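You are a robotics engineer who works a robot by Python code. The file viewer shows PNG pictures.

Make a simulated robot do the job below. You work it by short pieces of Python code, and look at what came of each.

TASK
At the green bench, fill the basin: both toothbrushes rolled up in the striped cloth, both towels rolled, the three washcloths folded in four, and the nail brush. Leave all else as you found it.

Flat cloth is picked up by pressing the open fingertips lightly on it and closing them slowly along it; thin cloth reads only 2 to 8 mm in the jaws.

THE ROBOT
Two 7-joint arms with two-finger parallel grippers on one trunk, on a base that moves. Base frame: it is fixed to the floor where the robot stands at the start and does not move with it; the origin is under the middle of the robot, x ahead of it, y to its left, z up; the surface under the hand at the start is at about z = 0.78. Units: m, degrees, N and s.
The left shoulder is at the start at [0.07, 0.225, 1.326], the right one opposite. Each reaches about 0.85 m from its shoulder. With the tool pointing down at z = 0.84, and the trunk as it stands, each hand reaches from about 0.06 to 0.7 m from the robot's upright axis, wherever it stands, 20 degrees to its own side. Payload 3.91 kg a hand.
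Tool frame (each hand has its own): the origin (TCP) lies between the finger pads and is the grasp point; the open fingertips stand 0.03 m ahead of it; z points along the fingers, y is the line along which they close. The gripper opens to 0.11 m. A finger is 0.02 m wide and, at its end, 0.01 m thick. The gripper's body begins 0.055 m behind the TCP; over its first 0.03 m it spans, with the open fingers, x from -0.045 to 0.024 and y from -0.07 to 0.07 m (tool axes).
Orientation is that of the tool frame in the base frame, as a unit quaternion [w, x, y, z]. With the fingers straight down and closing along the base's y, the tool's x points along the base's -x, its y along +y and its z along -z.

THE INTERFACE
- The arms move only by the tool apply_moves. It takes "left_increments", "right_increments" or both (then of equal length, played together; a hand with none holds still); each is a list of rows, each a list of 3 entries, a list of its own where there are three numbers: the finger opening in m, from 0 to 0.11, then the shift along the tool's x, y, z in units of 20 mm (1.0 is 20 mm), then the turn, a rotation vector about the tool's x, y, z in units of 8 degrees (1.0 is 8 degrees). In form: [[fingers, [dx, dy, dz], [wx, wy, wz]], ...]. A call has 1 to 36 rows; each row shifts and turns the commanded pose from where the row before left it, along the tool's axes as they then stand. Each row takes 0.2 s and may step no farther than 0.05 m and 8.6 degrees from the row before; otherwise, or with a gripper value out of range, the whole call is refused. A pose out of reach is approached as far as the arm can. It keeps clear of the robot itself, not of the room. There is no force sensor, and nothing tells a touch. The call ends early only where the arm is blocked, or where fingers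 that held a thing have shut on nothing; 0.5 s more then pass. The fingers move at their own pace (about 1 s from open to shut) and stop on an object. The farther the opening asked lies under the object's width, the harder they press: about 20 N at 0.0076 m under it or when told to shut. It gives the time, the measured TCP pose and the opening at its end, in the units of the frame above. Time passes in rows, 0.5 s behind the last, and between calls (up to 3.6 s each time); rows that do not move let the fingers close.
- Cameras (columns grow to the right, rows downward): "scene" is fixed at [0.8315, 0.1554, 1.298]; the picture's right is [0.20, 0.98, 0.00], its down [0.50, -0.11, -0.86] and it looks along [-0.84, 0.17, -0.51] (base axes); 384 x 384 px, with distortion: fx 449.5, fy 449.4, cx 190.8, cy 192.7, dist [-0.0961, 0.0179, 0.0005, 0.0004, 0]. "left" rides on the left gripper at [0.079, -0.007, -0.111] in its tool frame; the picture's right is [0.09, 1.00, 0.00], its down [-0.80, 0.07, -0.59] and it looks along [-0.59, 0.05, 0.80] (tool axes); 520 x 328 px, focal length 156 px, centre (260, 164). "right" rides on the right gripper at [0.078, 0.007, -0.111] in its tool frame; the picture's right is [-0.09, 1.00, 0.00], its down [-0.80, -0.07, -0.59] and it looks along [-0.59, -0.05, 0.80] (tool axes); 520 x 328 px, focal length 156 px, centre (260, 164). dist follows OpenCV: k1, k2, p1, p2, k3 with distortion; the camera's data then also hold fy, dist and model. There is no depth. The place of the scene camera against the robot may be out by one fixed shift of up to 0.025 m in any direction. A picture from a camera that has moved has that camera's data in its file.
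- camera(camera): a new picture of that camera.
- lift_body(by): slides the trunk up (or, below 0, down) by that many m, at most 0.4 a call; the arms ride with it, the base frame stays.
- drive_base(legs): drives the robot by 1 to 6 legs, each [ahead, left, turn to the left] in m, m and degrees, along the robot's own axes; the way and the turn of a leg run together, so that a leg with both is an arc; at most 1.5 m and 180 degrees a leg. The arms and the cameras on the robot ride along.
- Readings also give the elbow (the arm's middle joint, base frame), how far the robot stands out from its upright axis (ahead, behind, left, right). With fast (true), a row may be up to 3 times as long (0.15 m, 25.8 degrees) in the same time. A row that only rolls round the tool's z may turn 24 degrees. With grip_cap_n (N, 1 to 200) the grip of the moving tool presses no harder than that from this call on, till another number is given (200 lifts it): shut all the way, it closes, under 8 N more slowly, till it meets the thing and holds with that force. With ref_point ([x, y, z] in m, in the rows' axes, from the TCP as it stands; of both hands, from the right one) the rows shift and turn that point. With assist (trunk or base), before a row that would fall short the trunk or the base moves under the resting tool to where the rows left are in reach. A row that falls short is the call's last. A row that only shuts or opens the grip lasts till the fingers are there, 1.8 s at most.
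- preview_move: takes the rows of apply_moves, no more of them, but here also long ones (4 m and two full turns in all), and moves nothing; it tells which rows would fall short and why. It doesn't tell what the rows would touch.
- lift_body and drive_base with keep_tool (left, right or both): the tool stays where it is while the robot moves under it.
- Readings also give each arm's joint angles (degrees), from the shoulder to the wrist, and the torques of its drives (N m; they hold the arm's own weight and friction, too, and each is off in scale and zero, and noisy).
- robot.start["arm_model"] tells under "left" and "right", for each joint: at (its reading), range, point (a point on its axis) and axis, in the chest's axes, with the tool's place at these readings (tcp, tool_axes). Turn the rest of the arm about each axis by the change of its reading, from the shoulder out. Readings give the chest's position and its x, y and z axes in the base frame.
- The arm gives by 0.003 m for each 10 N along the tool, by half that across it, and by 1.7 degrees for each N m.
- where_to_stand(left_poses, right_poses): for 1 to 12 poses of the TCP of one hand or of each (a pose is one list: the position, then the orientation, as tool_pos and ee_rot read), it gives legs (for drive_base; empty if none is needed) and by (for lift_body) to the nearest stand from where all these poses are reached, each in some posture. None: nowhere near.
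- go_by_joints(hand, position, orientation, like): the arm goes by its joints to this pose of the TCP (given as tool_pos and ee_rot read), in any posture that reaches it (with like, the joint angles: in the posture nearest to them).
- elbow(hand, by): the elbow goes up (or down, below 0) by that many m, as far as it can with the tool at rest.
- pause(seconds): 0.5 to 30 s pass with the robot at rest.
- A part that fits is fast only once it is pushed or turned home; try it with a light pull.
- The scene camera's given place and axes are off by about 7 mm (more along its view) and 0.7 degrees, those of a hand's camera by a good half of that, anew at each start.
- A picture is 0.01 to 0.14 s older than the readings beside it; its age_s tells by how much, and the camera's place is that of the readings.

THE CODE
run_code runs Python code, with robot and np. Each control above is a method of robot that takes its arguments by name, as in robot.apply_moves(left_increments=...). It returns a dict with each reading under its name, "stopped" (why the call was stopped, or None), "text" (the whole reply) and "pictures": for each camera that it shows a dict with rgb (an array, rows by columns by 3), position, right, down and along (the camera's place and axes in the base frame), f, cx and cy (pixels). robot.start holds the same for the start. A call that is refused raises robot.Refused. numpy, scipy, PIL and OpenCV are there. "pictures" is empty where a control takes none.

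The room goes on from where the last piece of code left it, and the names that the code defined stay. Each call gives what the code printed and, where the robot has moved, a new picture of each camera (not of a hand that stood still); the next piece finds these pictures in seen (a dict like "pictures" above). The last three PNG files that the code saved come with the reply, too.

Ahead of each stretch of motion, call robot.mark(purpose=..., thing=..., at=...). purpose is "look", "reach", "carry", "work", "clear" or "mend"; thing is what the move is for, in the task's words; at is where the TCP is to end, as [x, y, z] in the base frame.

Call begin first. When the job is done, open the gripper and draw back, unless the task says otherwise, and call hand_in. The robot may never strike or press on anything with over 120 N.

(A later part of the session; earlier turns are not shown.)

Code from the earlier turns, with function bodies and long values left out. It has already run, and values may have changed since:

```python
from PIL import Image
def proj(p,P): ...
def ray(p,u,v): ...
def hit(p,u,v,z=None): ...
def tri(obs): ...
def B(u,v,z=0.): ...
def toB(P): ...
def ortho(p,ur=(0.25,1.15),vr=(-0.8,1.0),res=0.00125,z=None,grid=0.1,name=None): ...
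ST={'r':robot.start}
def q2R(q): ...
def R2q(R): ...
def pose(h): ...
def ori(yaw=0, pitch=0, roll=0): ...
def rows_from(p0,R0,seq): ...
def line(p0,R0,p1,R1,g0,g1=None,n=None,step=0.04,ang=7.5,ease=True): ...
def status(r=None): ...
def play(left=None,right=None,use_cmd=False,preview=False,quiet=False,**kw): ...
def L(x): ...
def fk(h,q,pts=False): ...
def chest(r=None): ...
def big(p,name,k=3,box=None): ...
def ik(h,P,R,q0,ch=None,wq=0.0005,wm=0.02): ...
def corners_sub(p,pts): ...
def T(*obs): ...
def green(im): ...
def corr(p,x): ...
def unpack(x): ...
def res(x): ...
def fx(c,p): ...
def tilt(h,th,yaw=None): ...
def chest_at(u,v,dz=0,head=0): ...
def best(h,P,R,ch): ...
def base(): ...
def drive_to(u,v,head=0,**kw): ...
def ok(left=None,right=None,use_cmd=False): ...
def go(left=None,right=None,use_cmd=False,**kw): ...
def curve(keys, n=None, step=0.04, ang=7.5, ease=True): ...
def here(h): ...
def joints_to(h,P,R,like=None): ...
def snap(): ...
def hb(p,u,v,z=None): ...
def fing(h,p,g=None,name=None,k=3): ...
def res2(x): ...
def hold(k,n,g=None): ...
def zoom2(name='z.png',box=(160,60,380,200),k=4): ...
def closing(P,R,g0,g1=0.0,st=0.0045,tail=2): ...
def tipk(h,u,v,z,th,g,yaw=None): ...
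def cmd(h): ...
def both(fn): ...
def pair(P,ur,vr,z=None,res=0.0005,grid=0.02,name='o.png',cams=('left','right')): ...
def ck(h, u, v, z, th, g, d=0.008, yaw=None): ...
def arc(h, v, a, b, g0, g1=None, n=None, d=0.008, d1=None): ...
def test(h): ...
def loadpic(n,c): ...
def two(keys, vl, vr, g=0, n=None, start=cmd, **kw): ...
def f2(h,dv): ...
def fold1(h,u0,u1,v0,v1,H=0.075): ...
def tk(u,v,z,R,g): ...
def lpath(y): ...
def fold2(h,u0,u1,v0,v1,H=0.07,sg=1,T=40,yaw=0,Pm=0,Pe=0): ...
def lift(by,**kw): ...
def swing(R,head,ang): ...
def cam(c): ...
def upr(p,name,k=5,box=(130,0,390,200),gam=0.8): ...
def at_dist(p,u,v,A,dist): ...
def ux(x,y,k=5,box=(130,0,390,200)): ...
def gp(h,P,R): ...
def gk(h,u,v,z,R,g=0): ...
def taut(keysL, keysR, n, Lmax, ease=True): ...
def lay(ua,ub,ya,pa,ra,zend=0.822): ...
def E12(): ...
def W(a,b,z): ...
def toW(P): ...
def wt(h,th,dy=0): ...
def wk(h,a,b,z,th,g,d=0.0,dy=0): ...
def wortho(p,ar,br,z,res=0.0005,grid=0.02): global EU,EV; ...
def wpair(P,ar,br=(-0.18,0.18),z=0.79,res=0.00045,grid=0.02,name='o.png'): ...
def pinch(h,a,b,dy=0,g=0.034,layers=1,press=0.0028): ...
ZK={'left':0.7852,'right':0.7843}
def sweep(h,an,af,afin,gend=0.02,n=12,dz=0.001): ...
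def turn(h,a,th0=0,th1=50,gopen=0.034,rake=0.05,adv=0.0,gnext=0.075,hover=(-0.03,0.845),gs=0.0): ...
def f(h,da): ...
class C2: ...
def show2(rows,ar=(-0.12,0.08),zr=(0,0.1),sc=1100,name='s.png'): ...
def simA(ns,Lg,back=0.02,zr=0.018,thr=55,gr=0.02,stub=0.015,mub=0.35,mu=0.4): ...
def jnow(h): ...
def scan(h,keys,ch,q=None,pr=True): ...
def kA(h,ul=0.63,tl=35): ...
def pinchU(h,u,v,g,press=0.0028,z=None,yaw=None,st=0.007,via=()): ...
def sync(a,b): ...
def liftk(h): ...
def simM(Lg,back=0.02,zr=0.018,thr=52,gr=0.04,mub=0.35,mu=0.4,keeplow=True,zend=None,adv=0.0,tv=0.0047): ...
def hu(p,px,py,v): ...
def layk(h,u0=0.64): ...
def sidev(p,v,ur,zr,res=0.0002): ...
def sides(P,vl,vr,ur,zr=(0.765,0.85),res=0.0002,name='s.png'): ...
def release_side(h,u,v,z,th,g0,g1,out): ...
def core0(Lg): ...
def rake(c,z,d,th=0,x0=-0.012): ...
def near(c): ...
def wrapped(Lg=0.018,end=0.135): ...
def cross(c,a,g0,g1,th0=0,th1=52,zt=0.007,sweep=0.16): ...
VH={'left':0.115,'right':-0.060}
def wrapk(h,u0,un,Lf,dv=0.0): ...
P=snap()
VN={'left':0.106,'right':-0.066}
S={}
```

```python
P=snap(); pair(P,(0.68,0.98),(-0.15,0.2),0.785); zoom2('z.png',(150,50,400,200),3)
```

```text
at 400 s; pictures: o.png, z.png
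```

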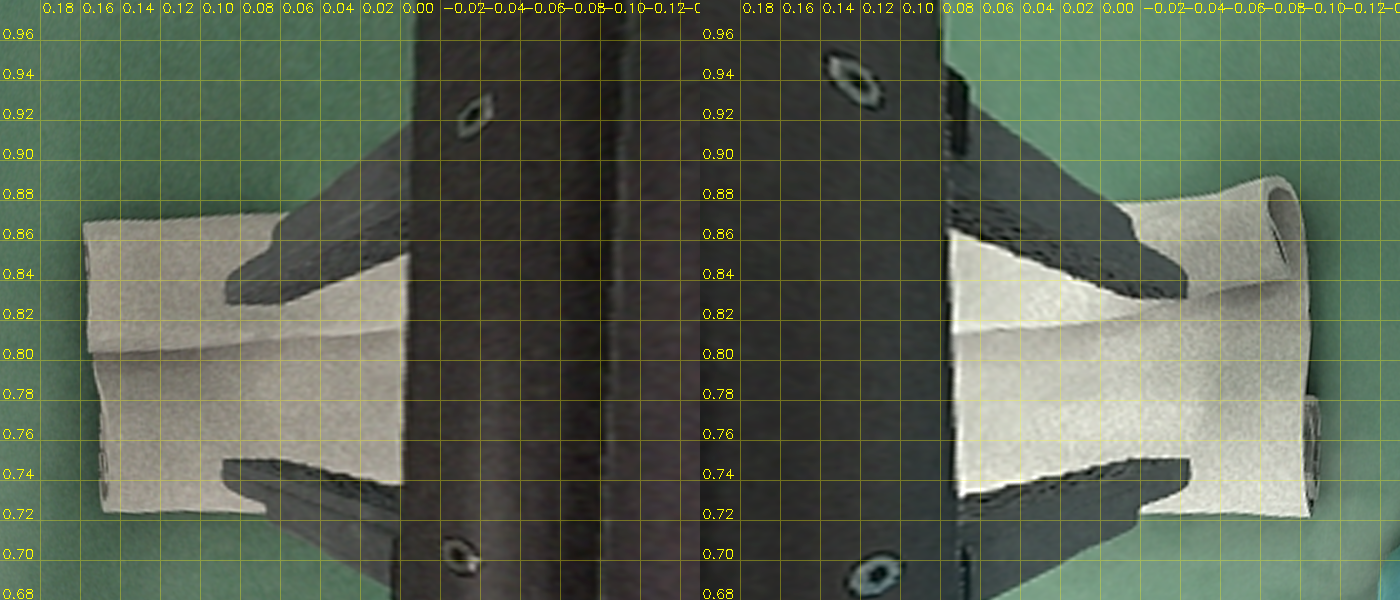

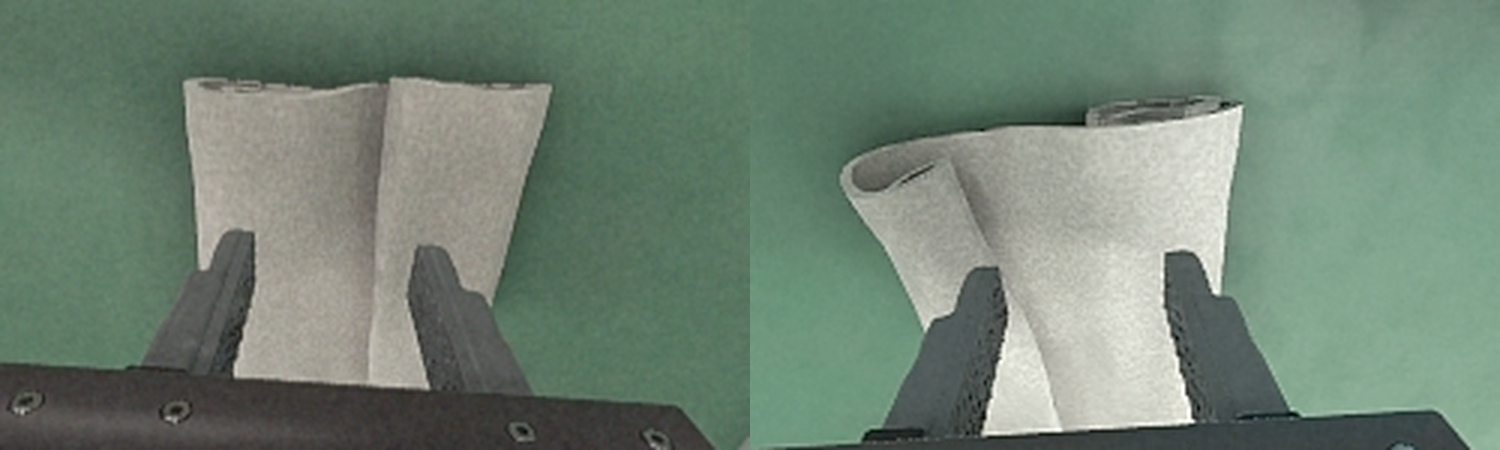

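```python
def foldpinch(h,un,uf,v,th=-8,gend=0.008,n0=6):
    g=uf-un; uc=(un+uf)/2; zc=ZK[h]-0.001+(g+0.01)/2*np.sin(np.radians(-th))
    s=curve([here(h),tipk(h,uc,v,zc+0.03,th,g),tipk(h,uc,v,zc,th,g)],n=n0); s+=hold(s[-1],1)
    n=7
    for i in range(1,n+1):
        gi=g+(gend-g)*i/n; s.append(tipk(h,un+gi/2,v,zc-0.002*i/n,th,gi))
    return s+hold(s[-1],3,0.0)
S={h:foldpinch(h,0.742,0.790,VN[h],n0=7) for h in VN}
robot.mark(purpose='reach',thing='white towel',at=L(S['left'][-1][0]))
go(S['left'],S['right']);
```

```text
PREVIEW: right hand would fall short: row 6, 7 (row 6: joint 3 at its end (1 is at the shoulder); short by 0.008 m and 0.0 degrees; another posture of the arm reaches the last pose; with assist the robot looks for a place from which the rows are in reach)
Traceback (most recent call last):
  File "code163", line 11, in <module>
    go(S['left'],S['right']);
    ~~^^^^^^^^^^^^^^^^^^^^^^
  File "code15", line 21, in go
    if not ok(left,right,use_cmd): raise Exception('not in reach')
                                   ^^^^^^^^^^^^^^^^^^^^^^^^^^^^^^^
Exception: not in reach
at 400 s; pictures: scene
```

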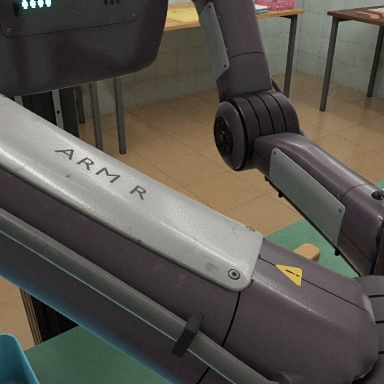

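```python
P=snap(); zoom2('z.png',(190,70,340,190),6)
```

```text
at 400 s; pictures: z.png
```

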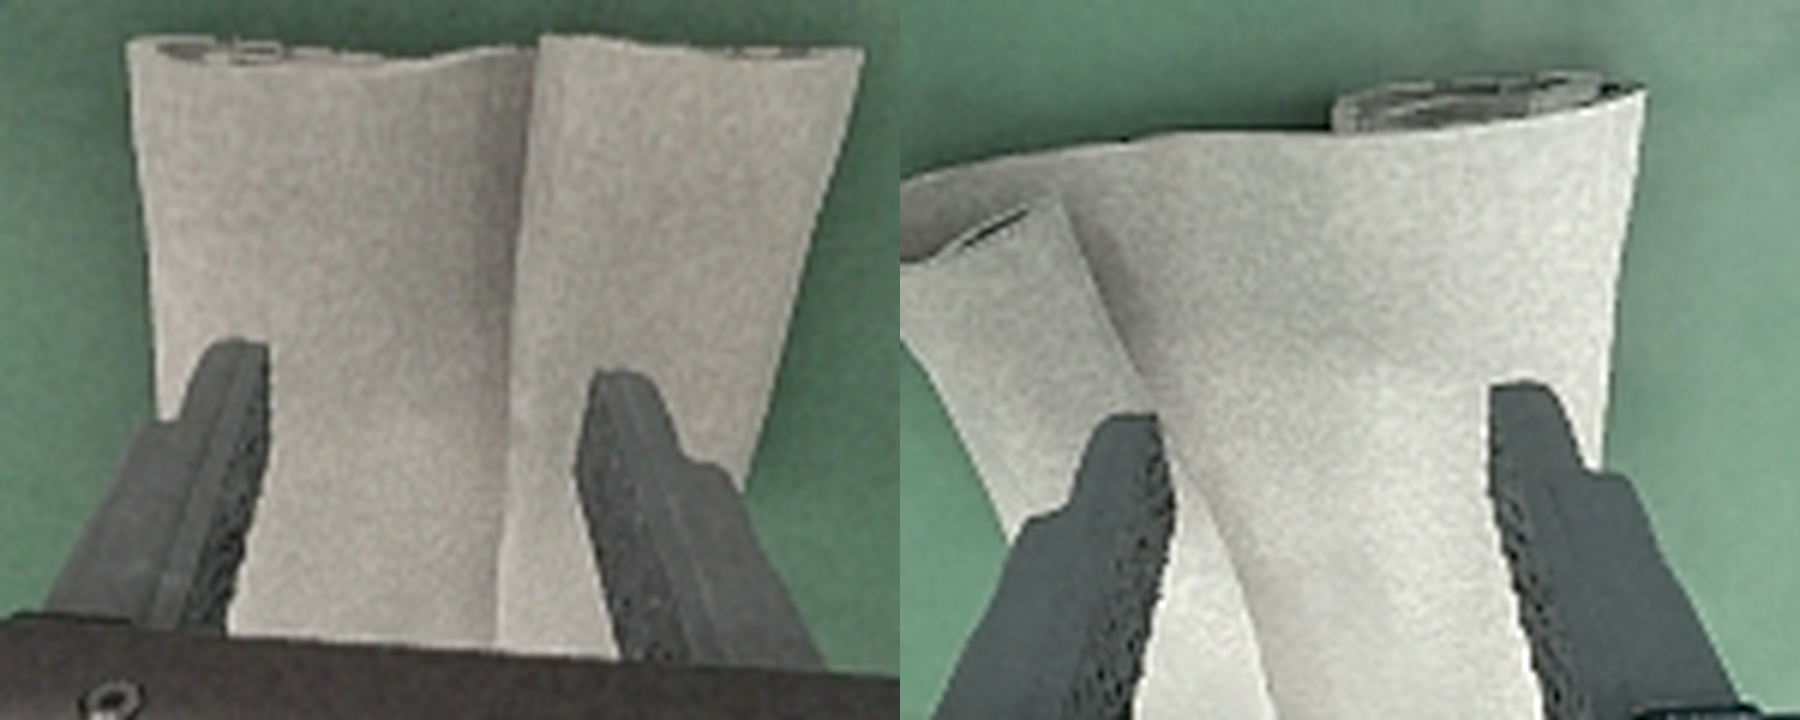

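```python
robot.mark(purpose='reach',thing='white towel',at=L(S['left'][-1][0]))
lift(-0.06,keep_tool='both')
S={h:foldpinch(h,0.742,0.790,VN[h],n0=7) for h in VN}
go(S['left'],S['right']);
P={c:cam(c) for c in ('left','right')}
def z2(P,box=(190,70,340,190),k=6,name='z.png'):
    ims=[np.array(Image.fromarray(P[c]['rgb']).crop(box).resize(((box[2]-box[0])*k,(box[3]-box[1])*k),Image.LANCZOS)) for c in ('left','right')]
    im=np.hstack(ims); Image.fromarray((255*(im/255.)**0.8).astype(np.uint8)).save(name)
z2(P)
```

```text
left uvz [0.7833 0.1059 0.8806] z-axis [ 0.03  0.01 -1.  ] y-axis [ 1.   -0.    0.03] w 0.051 j [32.4, -6.9, -15.2, 69.5, 7.9, -100.5, -80.9]
right uvz [ 0.7837 -0.0668  0.8803] z-axis [ 0.03  0.   -1.  ] y-axis [-1.    0.   -0.03] w 0.0518 j [85.6, 8.1, -107.2, 51.6, -71.8, 6.1, 45.4]
t 401.4 base uv [0.182 0.019] head -0.5 chest z 1.2558 stopped None
left uvz [0.7516 0.1038 0.8207] z-axis [-0.13 -0.01 -0.99] y-axis [ 0.99 -0.   -0.13] w 0.0135 j [31.1, -8.8, -12.1, 61.1, 6.7, -100.2, -81.7]
right uvz [ 0.7533 -0.065   0.819 ] z-axis [-0.13  0.01 -0.99] y-axis [-0.99  0.    0.13] w 0.0149 j [80.5, -0.4, -118.5, 38.3, -69.5, 21.1, 42.9]
t 405.3 base uv [0.182 0.019] head -0.5 chest z 1.2542 stopped None
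at 405 s; pictures: scene, right, left, z.png
```

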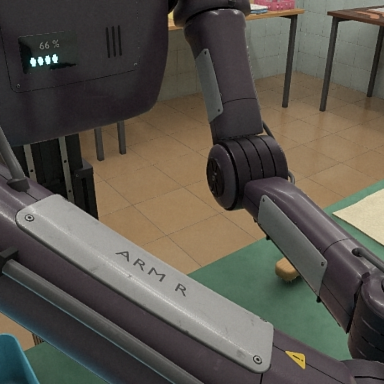

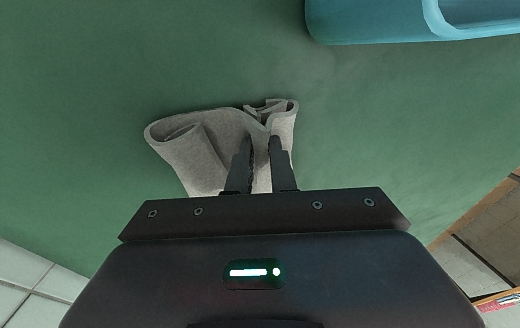

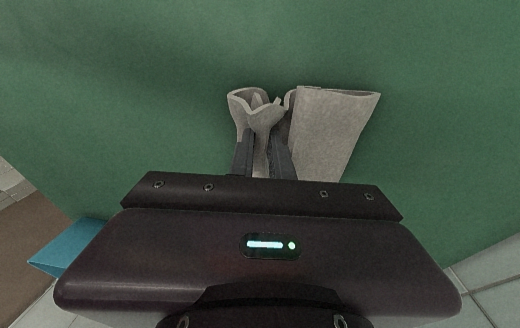

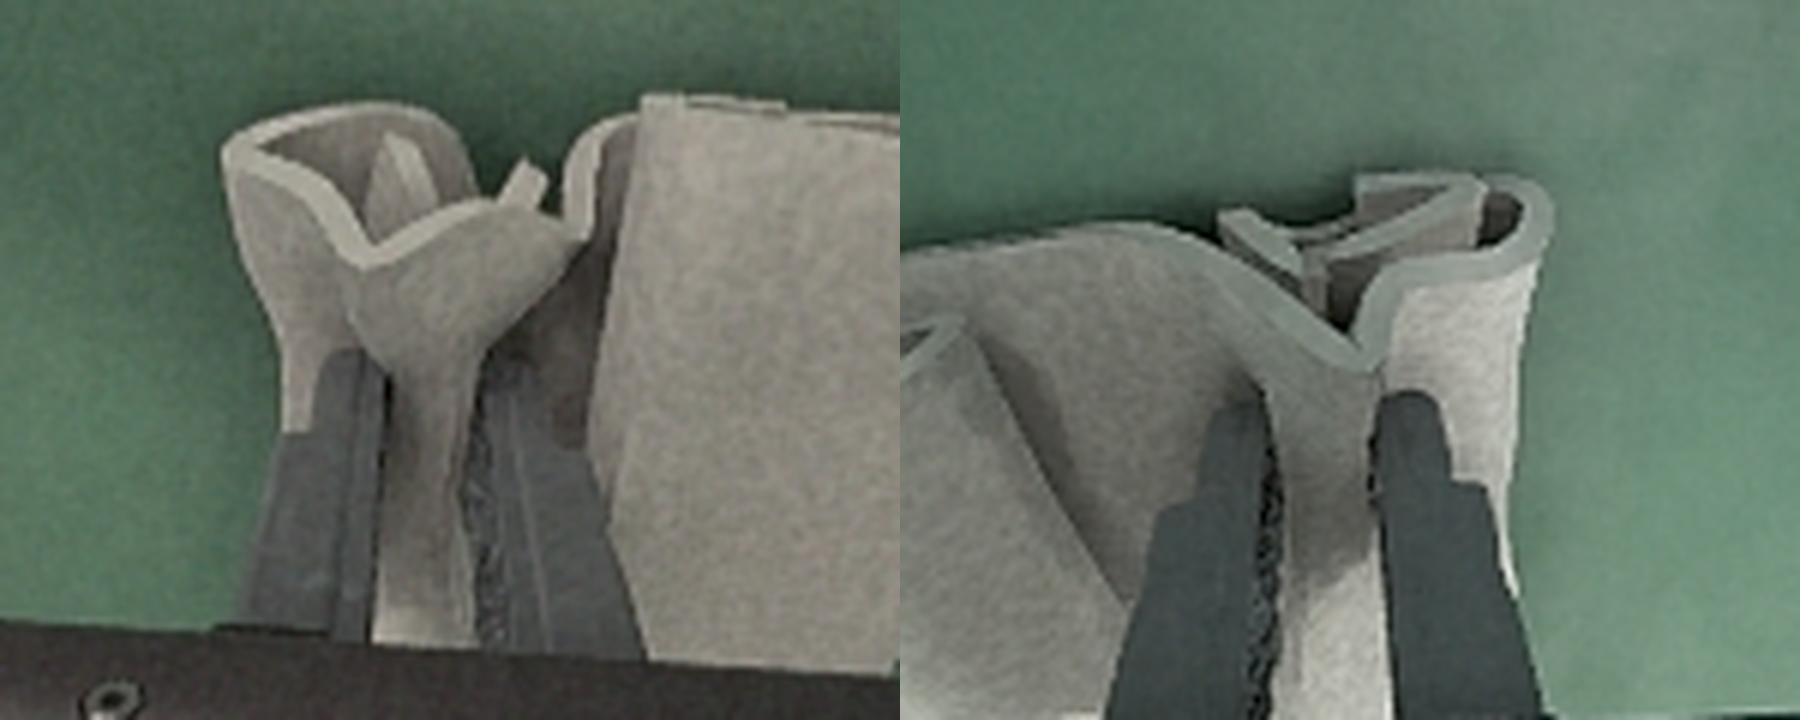

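```python
S={h:curve([cmd(h),tipk(h,0.745,VN[h],0.85,-2,0),tipk(h,0.70,VN[h],0.985,14,0)],n=10) for h in VN}
robot.mark(purpose='work',thing='white towel',at=L(S['left'][-1][0]))
go(S['left'],S['right'],use_cmd=True);
P={c:cam(c) for c in ('left','right')}; z2(P,(160,50,360,190),4)
```

```text
PREVIEW: left hand would fall short: row 9, 10 (row 9: joint 6 at its end (1 is at the shoulder); short by 0.009 m and 1.0 degrees; another posture of the arm reaches the last pose; with assist the robot looks for a place from which the rows are in reach)
Traceback (most recent call last):
  File "code166", line 4, in <module>
    go(S['left'],S['right'],use_cmd=True);
    ~~^^^^^^^^^^^^^^^^^^^^^^^^^^^^^^^^^^^
  File "code15", line 21, in go
    if not ok(left,right,use_cmd): raise Exception('not in reach')
                                   ^^^^^^^^^^^^^^^^^^^^^^^^^^^^^^^
Exception: not in reach
at 405 s; pictures: scene
```

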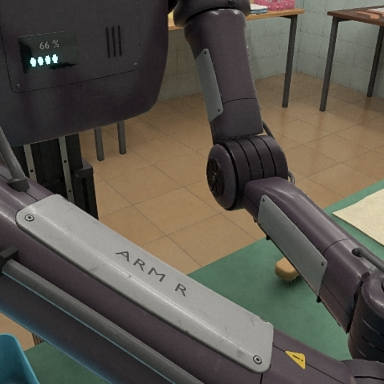

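```python
S={h:curve([cmd(h),tipk(h,0.748,VN[h],0.85,6,0),tipk(h,0.71,VN[h],0.985,30,0)],n=10) for h in VN}
go(S['left'],S['right'],use_cmd=True);
P={c:cam(c) for c in ('left','right')}; z2(P,(160,50,360,190),4)
```

```text
left uvz [0.6949 0.1064 1.0106] z-axis [ 0.49 -0.   -0.87] y-axis [0.87 0.   0.49] w 0.0108 j [16.7, 9.6, -29.4, 118.4, 8.2, -102.3, -66.9]
right uvz [ 0.6956 -0.0652  1.0096] z-axis [ 0.5  -0.   -0.87] y-axis [-0.87 -0.   -0.5 ] w 0.013 j [102.5, 29.6, -105.1, 111.8, -73.1, -23.1, 80.5]
t 408.5 base uv [0.182 0.019] head -0.5 chest z 1.2541 stopped None
at 410 s; pictures: scene, right, left, z.png
```

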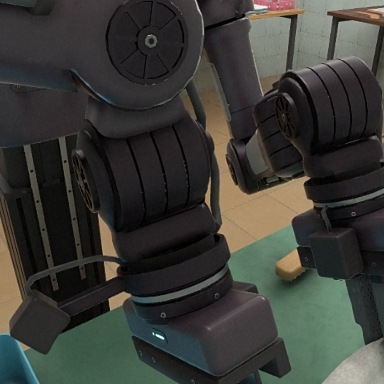

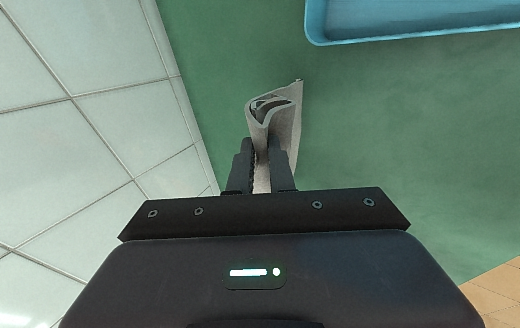

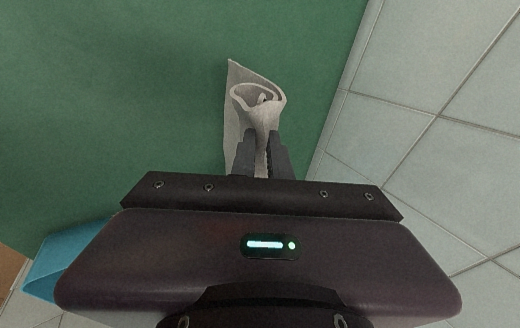

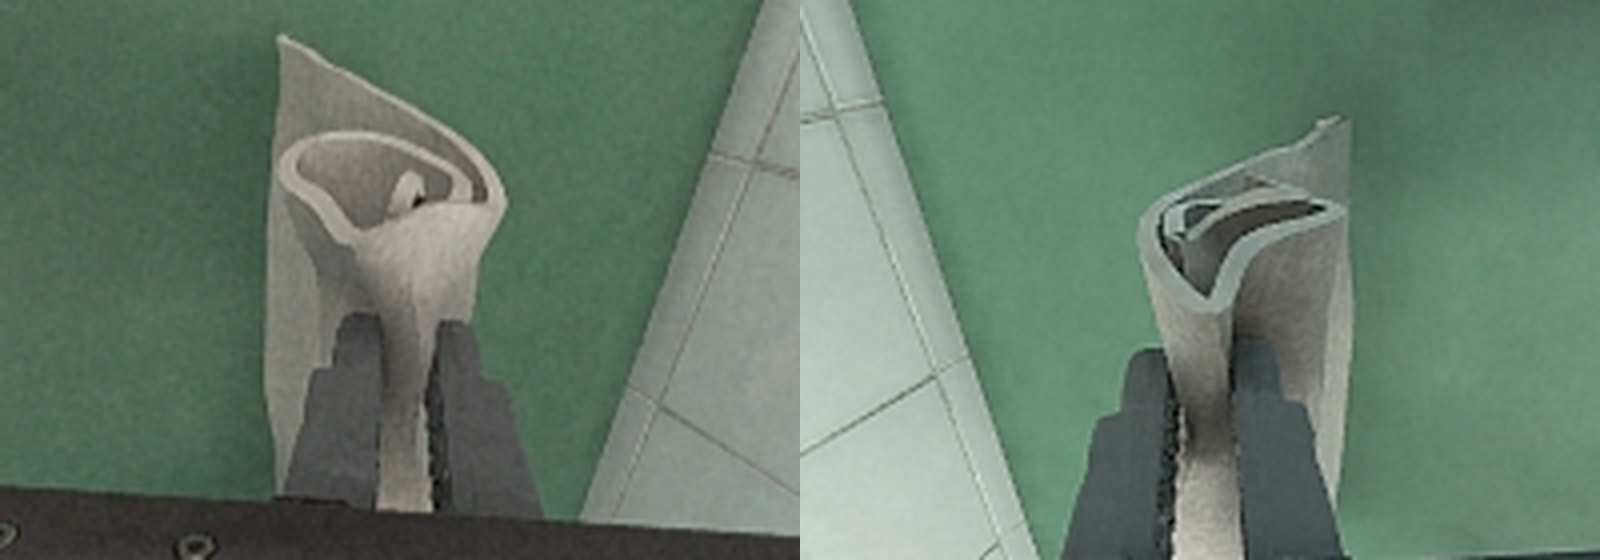

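```python
big(P['right'],'b.png',12,(235,65,325,150)); big(P['left'],'a.png',10,(205,50,305,150))
print(hu(P['left'],230,59.5,0.155),hu(P['right'],302,80.5,-0.105)); print(hb(P['left'],230,59.5,0.785),hb(P['right'],302,80.5,0.785),hb(P['right'],302,80.5,0.82))
```

```text
[0.7677 0.155  0.7459] [ 0.7051 -0.105   0.8801]
[0.7528 0.1575 0.785 ] [ 0.736  -0.0885  0.785 ] [ 0.7246 -0.0946  0.82  ]
at 410 s; pictures: b.png, a.png
```

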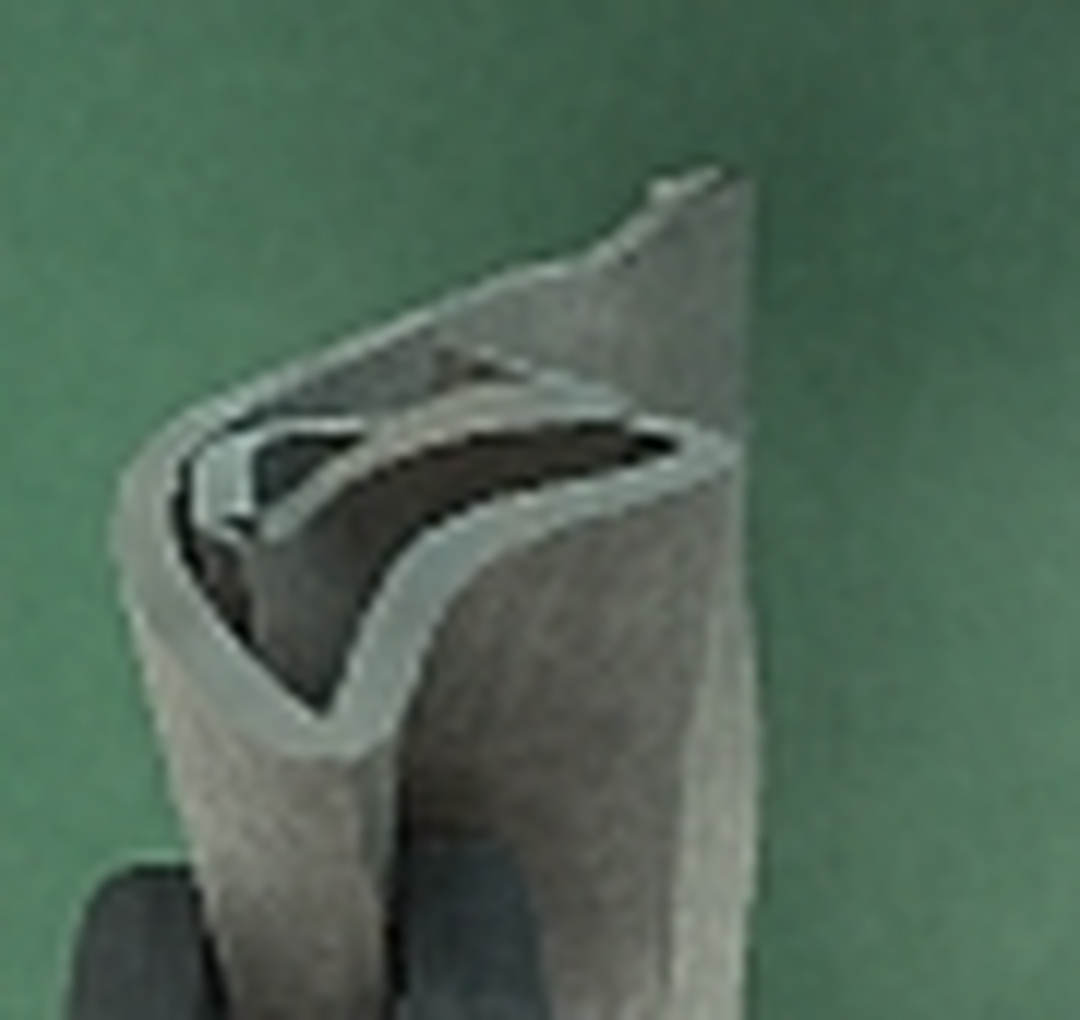

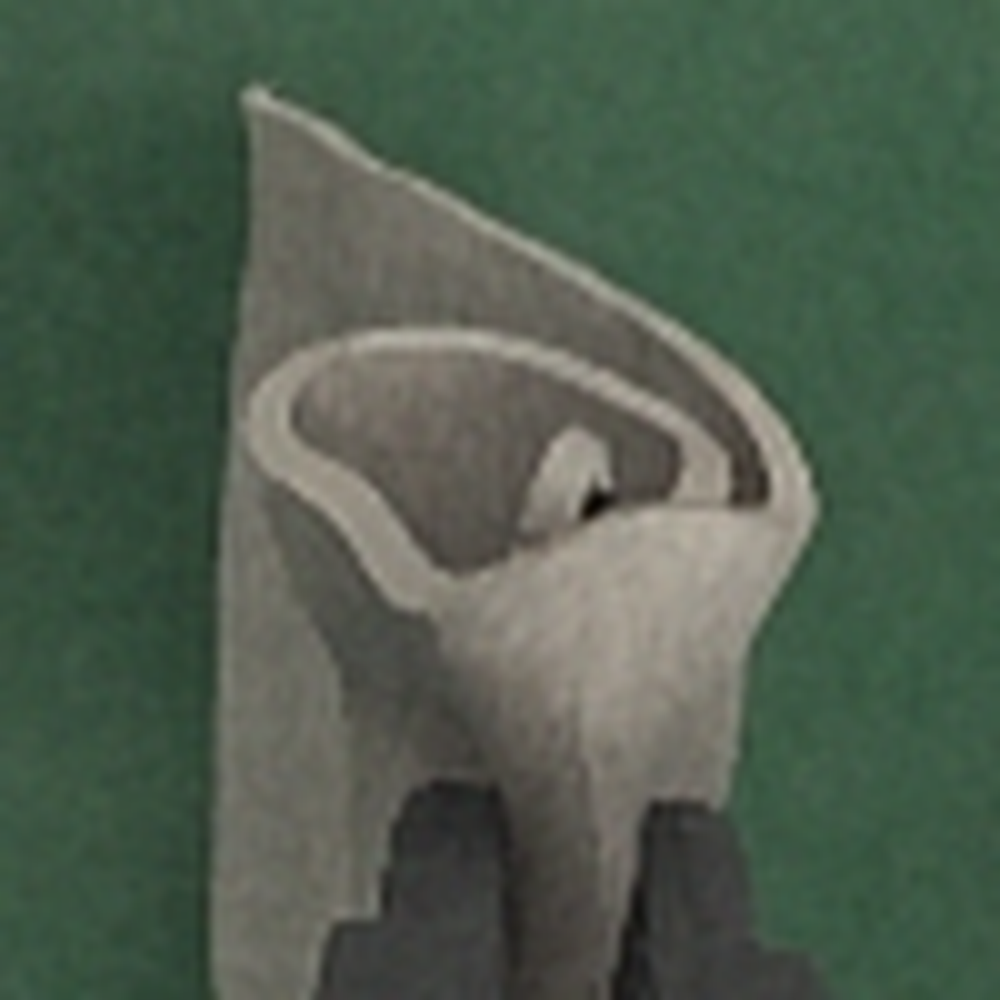

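```python
S={}
for h in VN:
    v=VN[h]; dz=ZK[h]-0.785
    s=curve([cmd(h),tipk(h,0.675,v,0.985,32,0)],n=3)
    s+=curve([s[-1],tipk(h,0.70,v,0.97,32,0),tipk(h,0.76,v,0.90,32,0),tipk(h,0.828,v,0.838,33,0)],n=11)
    s+=curve([s[-1],tipk(h,0.815,v,0.822,42,0),tipk(h,0.785,v,0.803+dz,52,0)],n=7); S[h]=s
robot.mark(purpose='work',thing='white towel',at=L(S['left'][-1][0]))
go(S['left'],S['right'],use_cmd=True);
P={c:cam(c) for c in ('left','right')}; z2(P,(160,50,360,190),4); pair(P,(0.68,0.92),(-0.15,0.2),0.785)
```

```text
left uvz [0.7596 0.1062 0.8221] z-axis [ 0.79 -0.01 -0.62] y-axis [0.62 0.   0.79] w 0.0105 j [11.0, 17.5, -44.8, 90.3, 25.8, -46.2, -64.0]
right uvz [ 0.7608 -0.0649  0.8209] z-axis [ 0.79 -0.   -0.61] y-axis [-0.61 -0.   -0.79] w 0.0127 j [81.5, 20.2, -130.0, 89.5, -17.9, -54.5, 52.3]
t 415.2 base uv [0.182 0.019] head -0.5 chest z 1.2542 stopped None
at 415 s; pictures: scene, right, left, z.png, o.png
```

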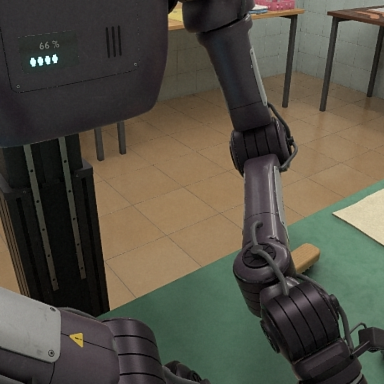

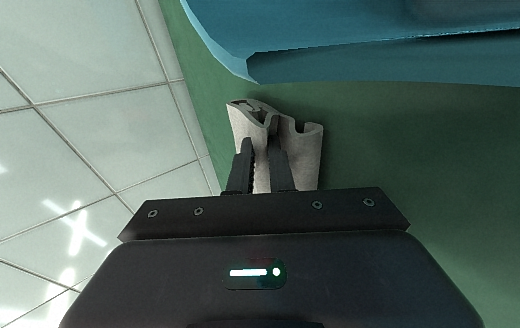

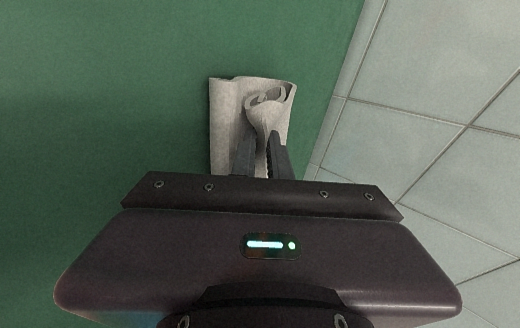

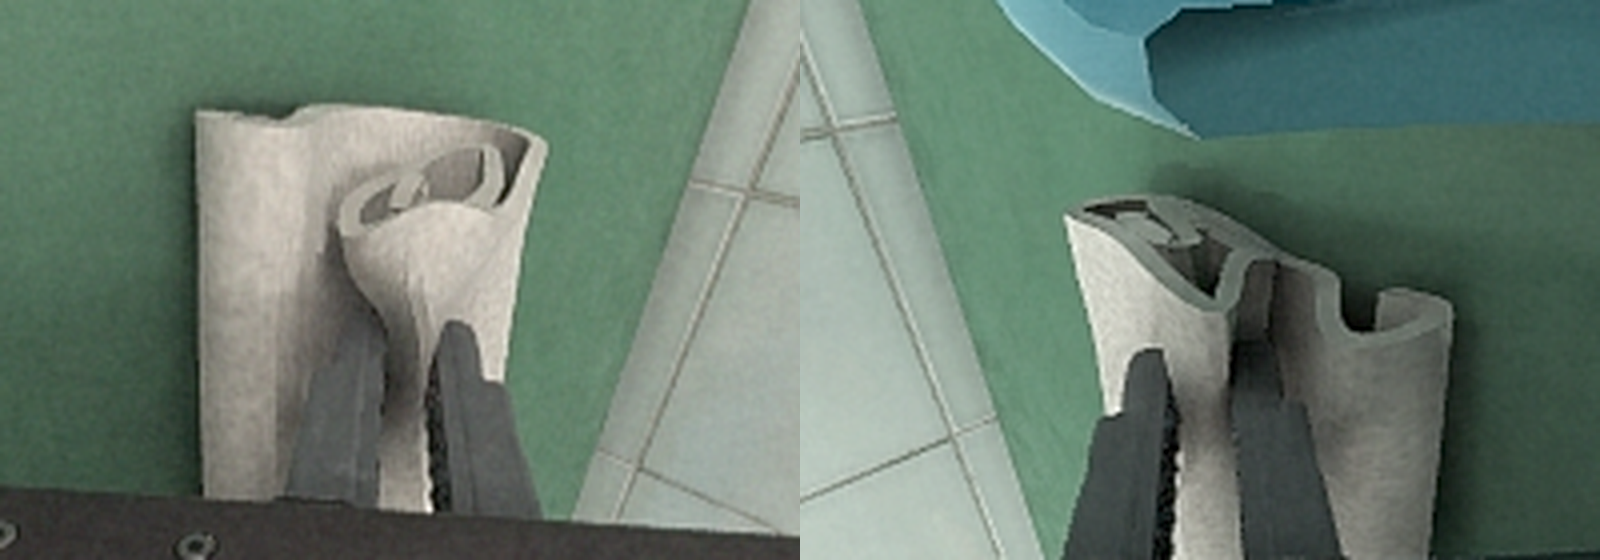

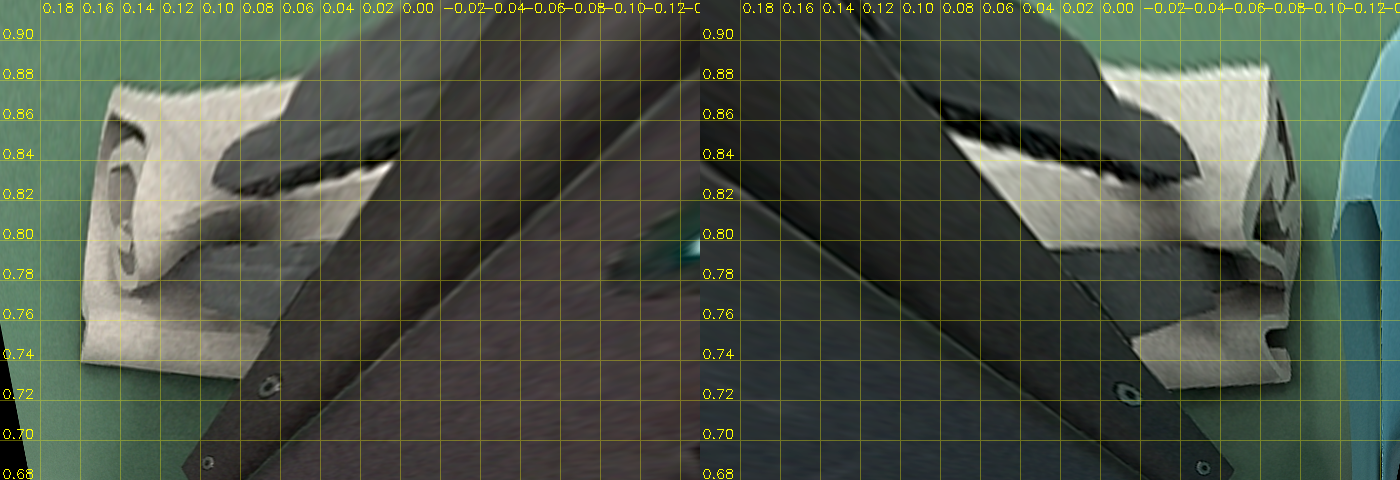

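```python
S={}
for h in VN:
    v=VN[h]; z=0.803+ZK[h]-0.785; c,s_=np.cos(np.radians(52)),np.sin(np.radians(52))
    s=[tipk(h,0.785+c*(g-0.011)/2,v,z+s_*(g-0.011)/2,52,g) for g in (0.018,0.027,0.036)]; s+=hold(s[-1],1)
    s+=curve([s[-1],tipk(h,0.765,v,0.835,47,0.045),tipk(h,0.775,v+0.002,0.868,20,0.07)],n=9); S[h]=s
robot.mark(purpose='clear',thing='white towel',at=L(S['left'][-1][0]))
go(S['left'],S['right'],use_cmd=True);
P={c:cam(c) for c in ('left','right')}; z2(P,(160,50,360,190),4); pair(P,(0.62,0.92),(-0.2,0.2),0.785)
```

```text
left uvz [0.7643 0.1075 0.8959] z-axis [ 0.34 -0.   -0.94] y-axis [0.94 0.   0.34] w 0.0705 j [19.7, 0.0, -21.4, 90.7, 5.9, -90.3, -74.2]
right uvz [ 0.7647 -0.063   0.8953] z-axis [ 0.34 -0.   -0.94] y-axis [-0.94  0.   -0.34] w 0.0707 j [85.9, 21.9, -104.1, 81.6, -63.5, -19.0, 57.9]
t 418.8 base uv [0.182 0.019] head -0.5 chest z 1.2542 stopped None
at 419 s; pictures: scene, right, left, z.png, o.png
```

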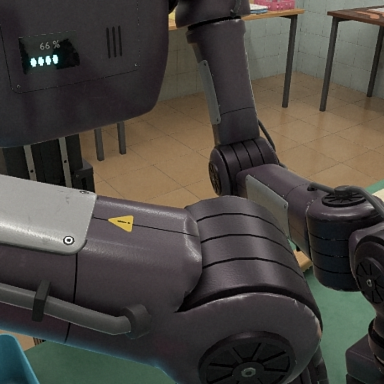

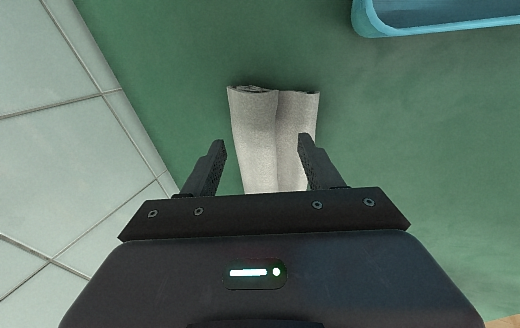

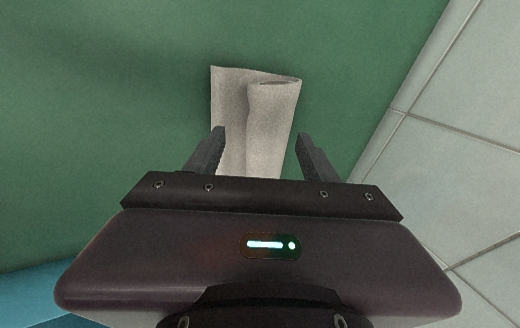

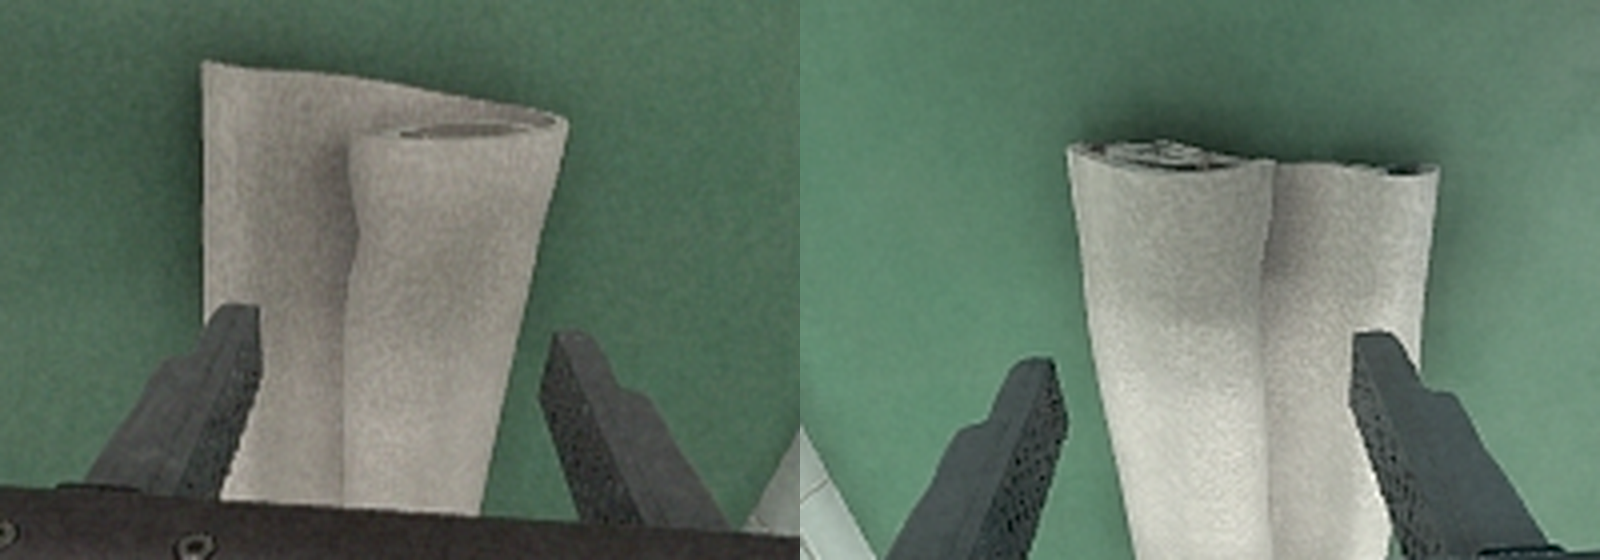

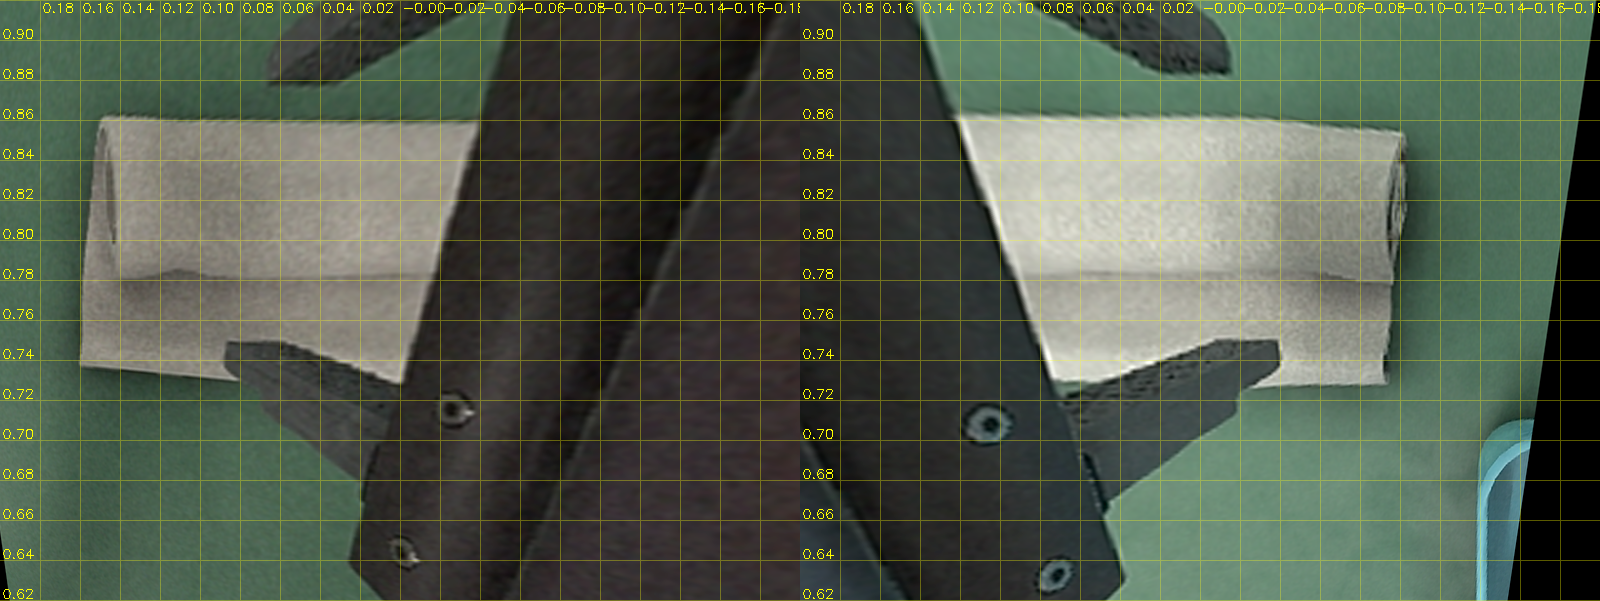

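```python
VN={'left':0.098,'right':-0.060}
for bu,dz in ((0.285,-0.071),(0.30,-0.04)):
    for h in VN: print(scan(h,[tipk(h,0.842,VN[h],0.787,-13,0),tipk(h,0.80,VN[h],0.90,10,0),tipk(h,0.75,VN[h],0.97,25,0)],chest_at(bu,0.02,dz)))
VB={'left':-0.365,'right':-0.523}
for bu,bv,dz,hd in ((0.15,-0.178,-0.07,0),(0.12,-0.178,-0.07,-15),(0.15,-0.178,-0.02,-15)):
    print(bu,bv,dz,hd)
    for h in VN: print(scan(h,[tipk(h,0.56,VB[h],0.97,25,0),tipk(h,0.59,VB[h],0.85,20,0),tipk(h,0.54,VB[h],0.802,42,0)],chest_at(bu,bv,dz,hd)))
print(ST['r']['stands out'])
```

```text
left [0.85 0.1  0.82] [  36.  -11.   -8.   52.   -4. -102.  -73.] 0.0 0.0 12.1
   left [0.79 0.1  0.93] [  18.    1.  -27.  100.   15. -108.  -78.] 0.0 0.0 7.3
   left [0.74 0.1  1.  ] [  12.   12.  -34.  124.    8. -107.  -62.] 0.0 0.0 7.8
(np.float64(1.776459558371739e-05), np.float64(7.300247023637212))
   right [ 0.85 -0.06  0.82] [  81.   -9. -138.   30.  -65.   43.   47.] 0.0001 0.0 9.1
   right [ 0.79 -0.06  0.93] [ 101.   22. -116.   95.  -64.   -1.   72.] 0.0 0.0 20.1
   right [ 0.74 -0.06  1.  ] [ 115.   25. -119.  121.  -65.  -14.   93.] 0.0 0.0 19.3
(np.float64(7.016285513091833e-05), np.float64(9.075942367993264))
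   left [0.85 0.1  0.82] [ 43.  -8.  -2.  35. -57. -93. -26.] 0.0 0.0 15.3
   left [0.79 0.1  0.93] [  14.    2.  -28.  101.   16. -104.  -78.] 0.0 0.0 11.3
   left [0.74 0.1  1.  ] [   7.   15.  -36.  125.    8. -102.  -59.] 0.0 0.0 12.7
(np.float64(4.042028208532078e-05), np.float64(11.30275749007103))
   right [ 0.85 -0.06  0.82] [  77.   -8. -134.   29.  -65.   37.   45.] 0.0001 0.0 13.2
   right [ 0.79 -0.06  0.93] [  95.   23. -115.   95.  -64.   -7.   72.] 0.0 0.0 20.3
   right [ 0.74 -0.06  1.  ] [ 110.   25. -119.  122.  -65.  -20.   94.] 0.0 0.0 19.1
(np.float64(6.333925858829776e-05), np.float64(13.238142382421842))
0.15 -0.178 -0.07 0
   left [ 0.55 -0.36  1.  ] [  35.  -14.  -69.   92.   14. -109.  -34.] 0.0 0.0 5.7
   left [ 0.58 -0.36  0.88] [ 27. -14. -62.  77.  -2. -92. -25.] 0.0 0.0 8.8
   left [ 0.52 -0.36  0.82] [ 41.  -7. -99.  80.  -3. -87.  12.] 0.0 0.0 15.6
(np.float64(2.0545930371154755e-05), np.float64(5.7076169691975736))
   right [ 0.55 -0.52  1.  ] [ 20. 101. -29. 134. -57. -15.  38.] 0.0 0.0 9.7
   right [ 0.58 -0.52  0.88] [ 50.  81. -73. 116. -53. -25.  25.] 0.0 0.0 28.3
   right [ 0.52 -0.52  0.82] [  2.  88. -65. 122.  18. -32. -10.] 0.0 0.0 22.1
(np.float64(2.390478357110118e-05), np.float64(9.667607635471))
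0.12 -0.178 -0.07 -15
   left [ 0.55 -0.36  1.  ] [  33.   -2.  -57.  101.    9. -112.  -28.] 0.0 0.0 2.7
   left [ 0.58 -0.36  0.88] [ 26.  -2. -53.  86.   9. -95. -32.] 0.0 0.0 19.7
   left [ 0.52 -0.36  0.82] [ 41.   6. -88.  87. -18. -91.  27.] 0.0 0.0 24.5
(np.float64(1.9248941916331034e-05), np.float64(2.6889241397260264))
   right [ 0.55 -0.52  1.  ] [  99.   62. -104.  117.  -63.  -15.   37.] 0.0 0.0 20.7
   right [ 0.58 -0.52  0.88] [ 74.  52. -94.  97. -57. -21.  24.] 0.0 0.0 27.0
   right [ 0.52 -0.52  0.82] [ 15.  64. -54. 111. -11. -34. -19.] 0.0 0.0 32.6
(np.float64(4.4217432330307795e-06), np.float64(20.742198743220122))
0.15 -0.178 -0.02 -15
   left [ 0.55 -0.36  1.  ] [  29.    1.  -62.  101.    7. -108.  -21.] 0.0 0.0 7.2
   left [ 0.58 -0.36  0.88] [ 23.  -0. -55.  84.  -5. -90. -16.] 0.0 0.0 23.0
   left [ 0.52 -0.36  0.82] [ 41.   3. -96.  80. -18. -87.  35.] 0.0 0.0 25.9
(np.float64(1.452476384994926e-05), np.float64(7.236415566405242))
   right [ 0.55 -0.52  1.  ] [ 81.  67. -94. 120. -60. -23.  31.] 0.0 0.0 24.1
   right [ 0.58 -0.52  0.88] [ 59.  54. -84.  98. -53. -27.  16.] 0.0 0.0 31.5
   right [ 0.52 -0.52  0.82] [  9.  63. -58. 107.   0. -30. -26.] 0.0 0.0 36.9
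(np.float64(4.614841362015952e-06), np.float64(24.13026345504229))
[0.64, 0.26, 0.28, 0.39]
at 419 s; pictures: none, as the robot has not moved
```

```python
def foldpinch2(h,un,uf,v,th=-13,zf=None,gend=0.008,n0=8,n=6):
    # far fingertip starts at zf; the near finger stays where it is while the jaws shut
    g=uf-un; sn,cs=np.sin(np.radians(-th)),np.cos(np.radians(th)); zf=ZK[h]-0.0035 if zf is None else zf
    zn=zf+g*sn   # height of the near finger's inner tip edge
    k=lambda gi,dz=0,dz2=0:tipk(h,un+gi/2*cs,v,zn-gi/2*sn+0.01*sn*0.5+dz,th,gi)
    s=curve([here(h),k(g,0.032),k(g)],n=n0); s+=hold(s[-1],1)
    for i in range(1,n+1): s.append(k(g+(gend-g)*i/n,-0.002*i/n))
    return s+hold(s[-1],3,0.0)
robot.mark(purpose='reach',thing='white towel',at=L(B(0.85,0.098,0.82)))
drive_to(0.285,0.02,0)
P={c:cam(c) for c in ('left','right')}; pair(P,(0.7,0.92),(-0.15,0.2),0.795)
S={h:foldpinch2(h,0.822,0.863,VN[h]) for h in VN}
print(ok(S['left'],S['right']))
```

```text
left uvz [0.8711 0.1137 0.8959] z-axis [ 0.34 -0.   -0.94] y-axis [0.94 0.01 0.34] w 0.0705 j [19.7, 0.0, -21.4, 90.6, 5.8, -90.3, -74.2]
right uvz [ 0.8722 -0.0566  0.8952] z-axis [ 0.34  0.   -0.94] y-axis [-0.94 -0.01 -0.34] w 0.0707 j [85.9, 21.9, -104.1, 81.7, -63.5, -19.0, 57.9]
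t 420.8 base uv [0.292 0.018] head 0.4 chest z 1.2542 stopped None
True
at 421 s; pictures: scene, right, left, o.png
```

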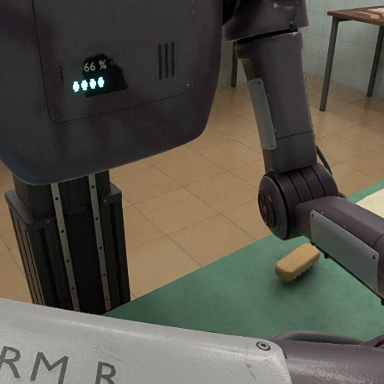

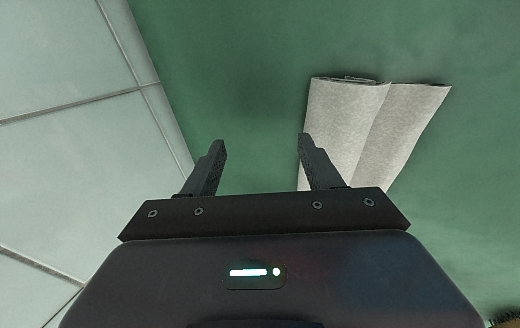

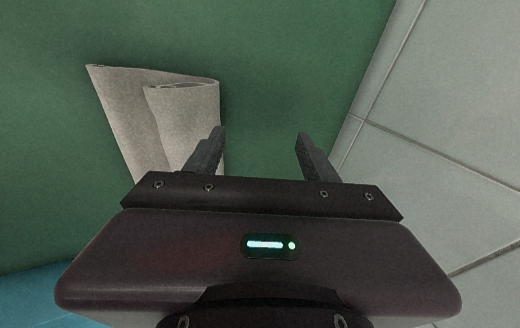

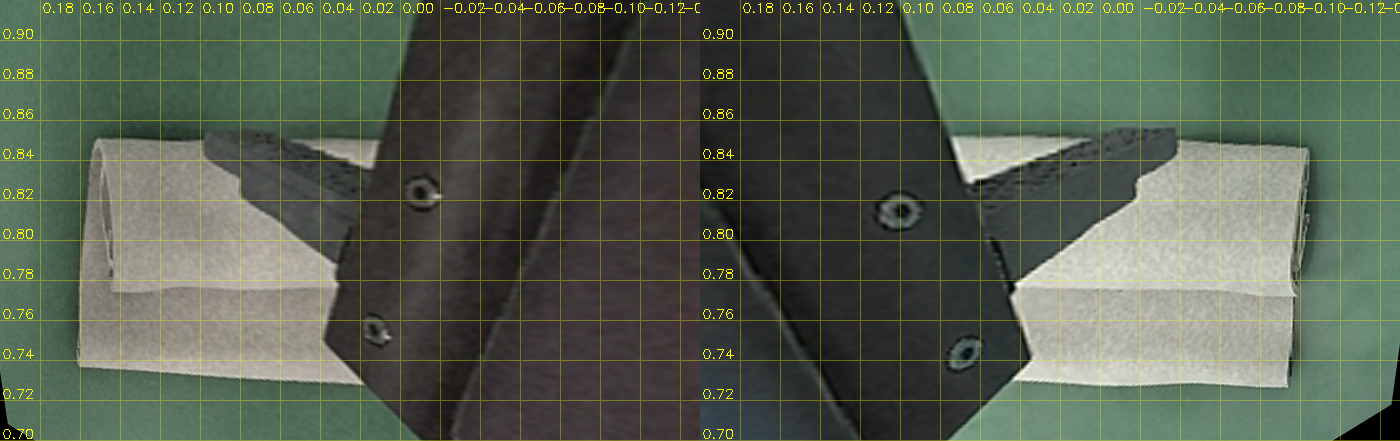

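```python
S={h:foldpinch2(h,0.818,0.859,VN[h]) for h in VN}
robot.mark(purpose='reach',thing='white towel',at=L(S['left'][-1][0]))
go(S['left'],S['right']);
P={c:cam(c) for c in ('left','right')}; z2(P,(185,60,335,180),6)
```

```text
left uvz [0.8303 0.0968 0.822 ] z-axis [-0.23 -0.   -0.97] y-axis [ 0.97 -0.   -0.23] w 0.0116 j [29.4, -10.0, -12.4, 62.8, 3.7, -106.1, -78.1]
right uvz [ 0.8314 -0.0591  0.8215] z-axis [-0.23  0.   -0.97] y-axis [-0.97  0.01  0.23] w 0.007 j [80.6, 0.9, -116.8, 41.6, -74.2, 22.3, 43.5]
t 424.4 base uv [0.292 0.018] head 0.4 chest z 1.2539 stopped None
at 424 s; pictures: scene, right, left, z.png
```

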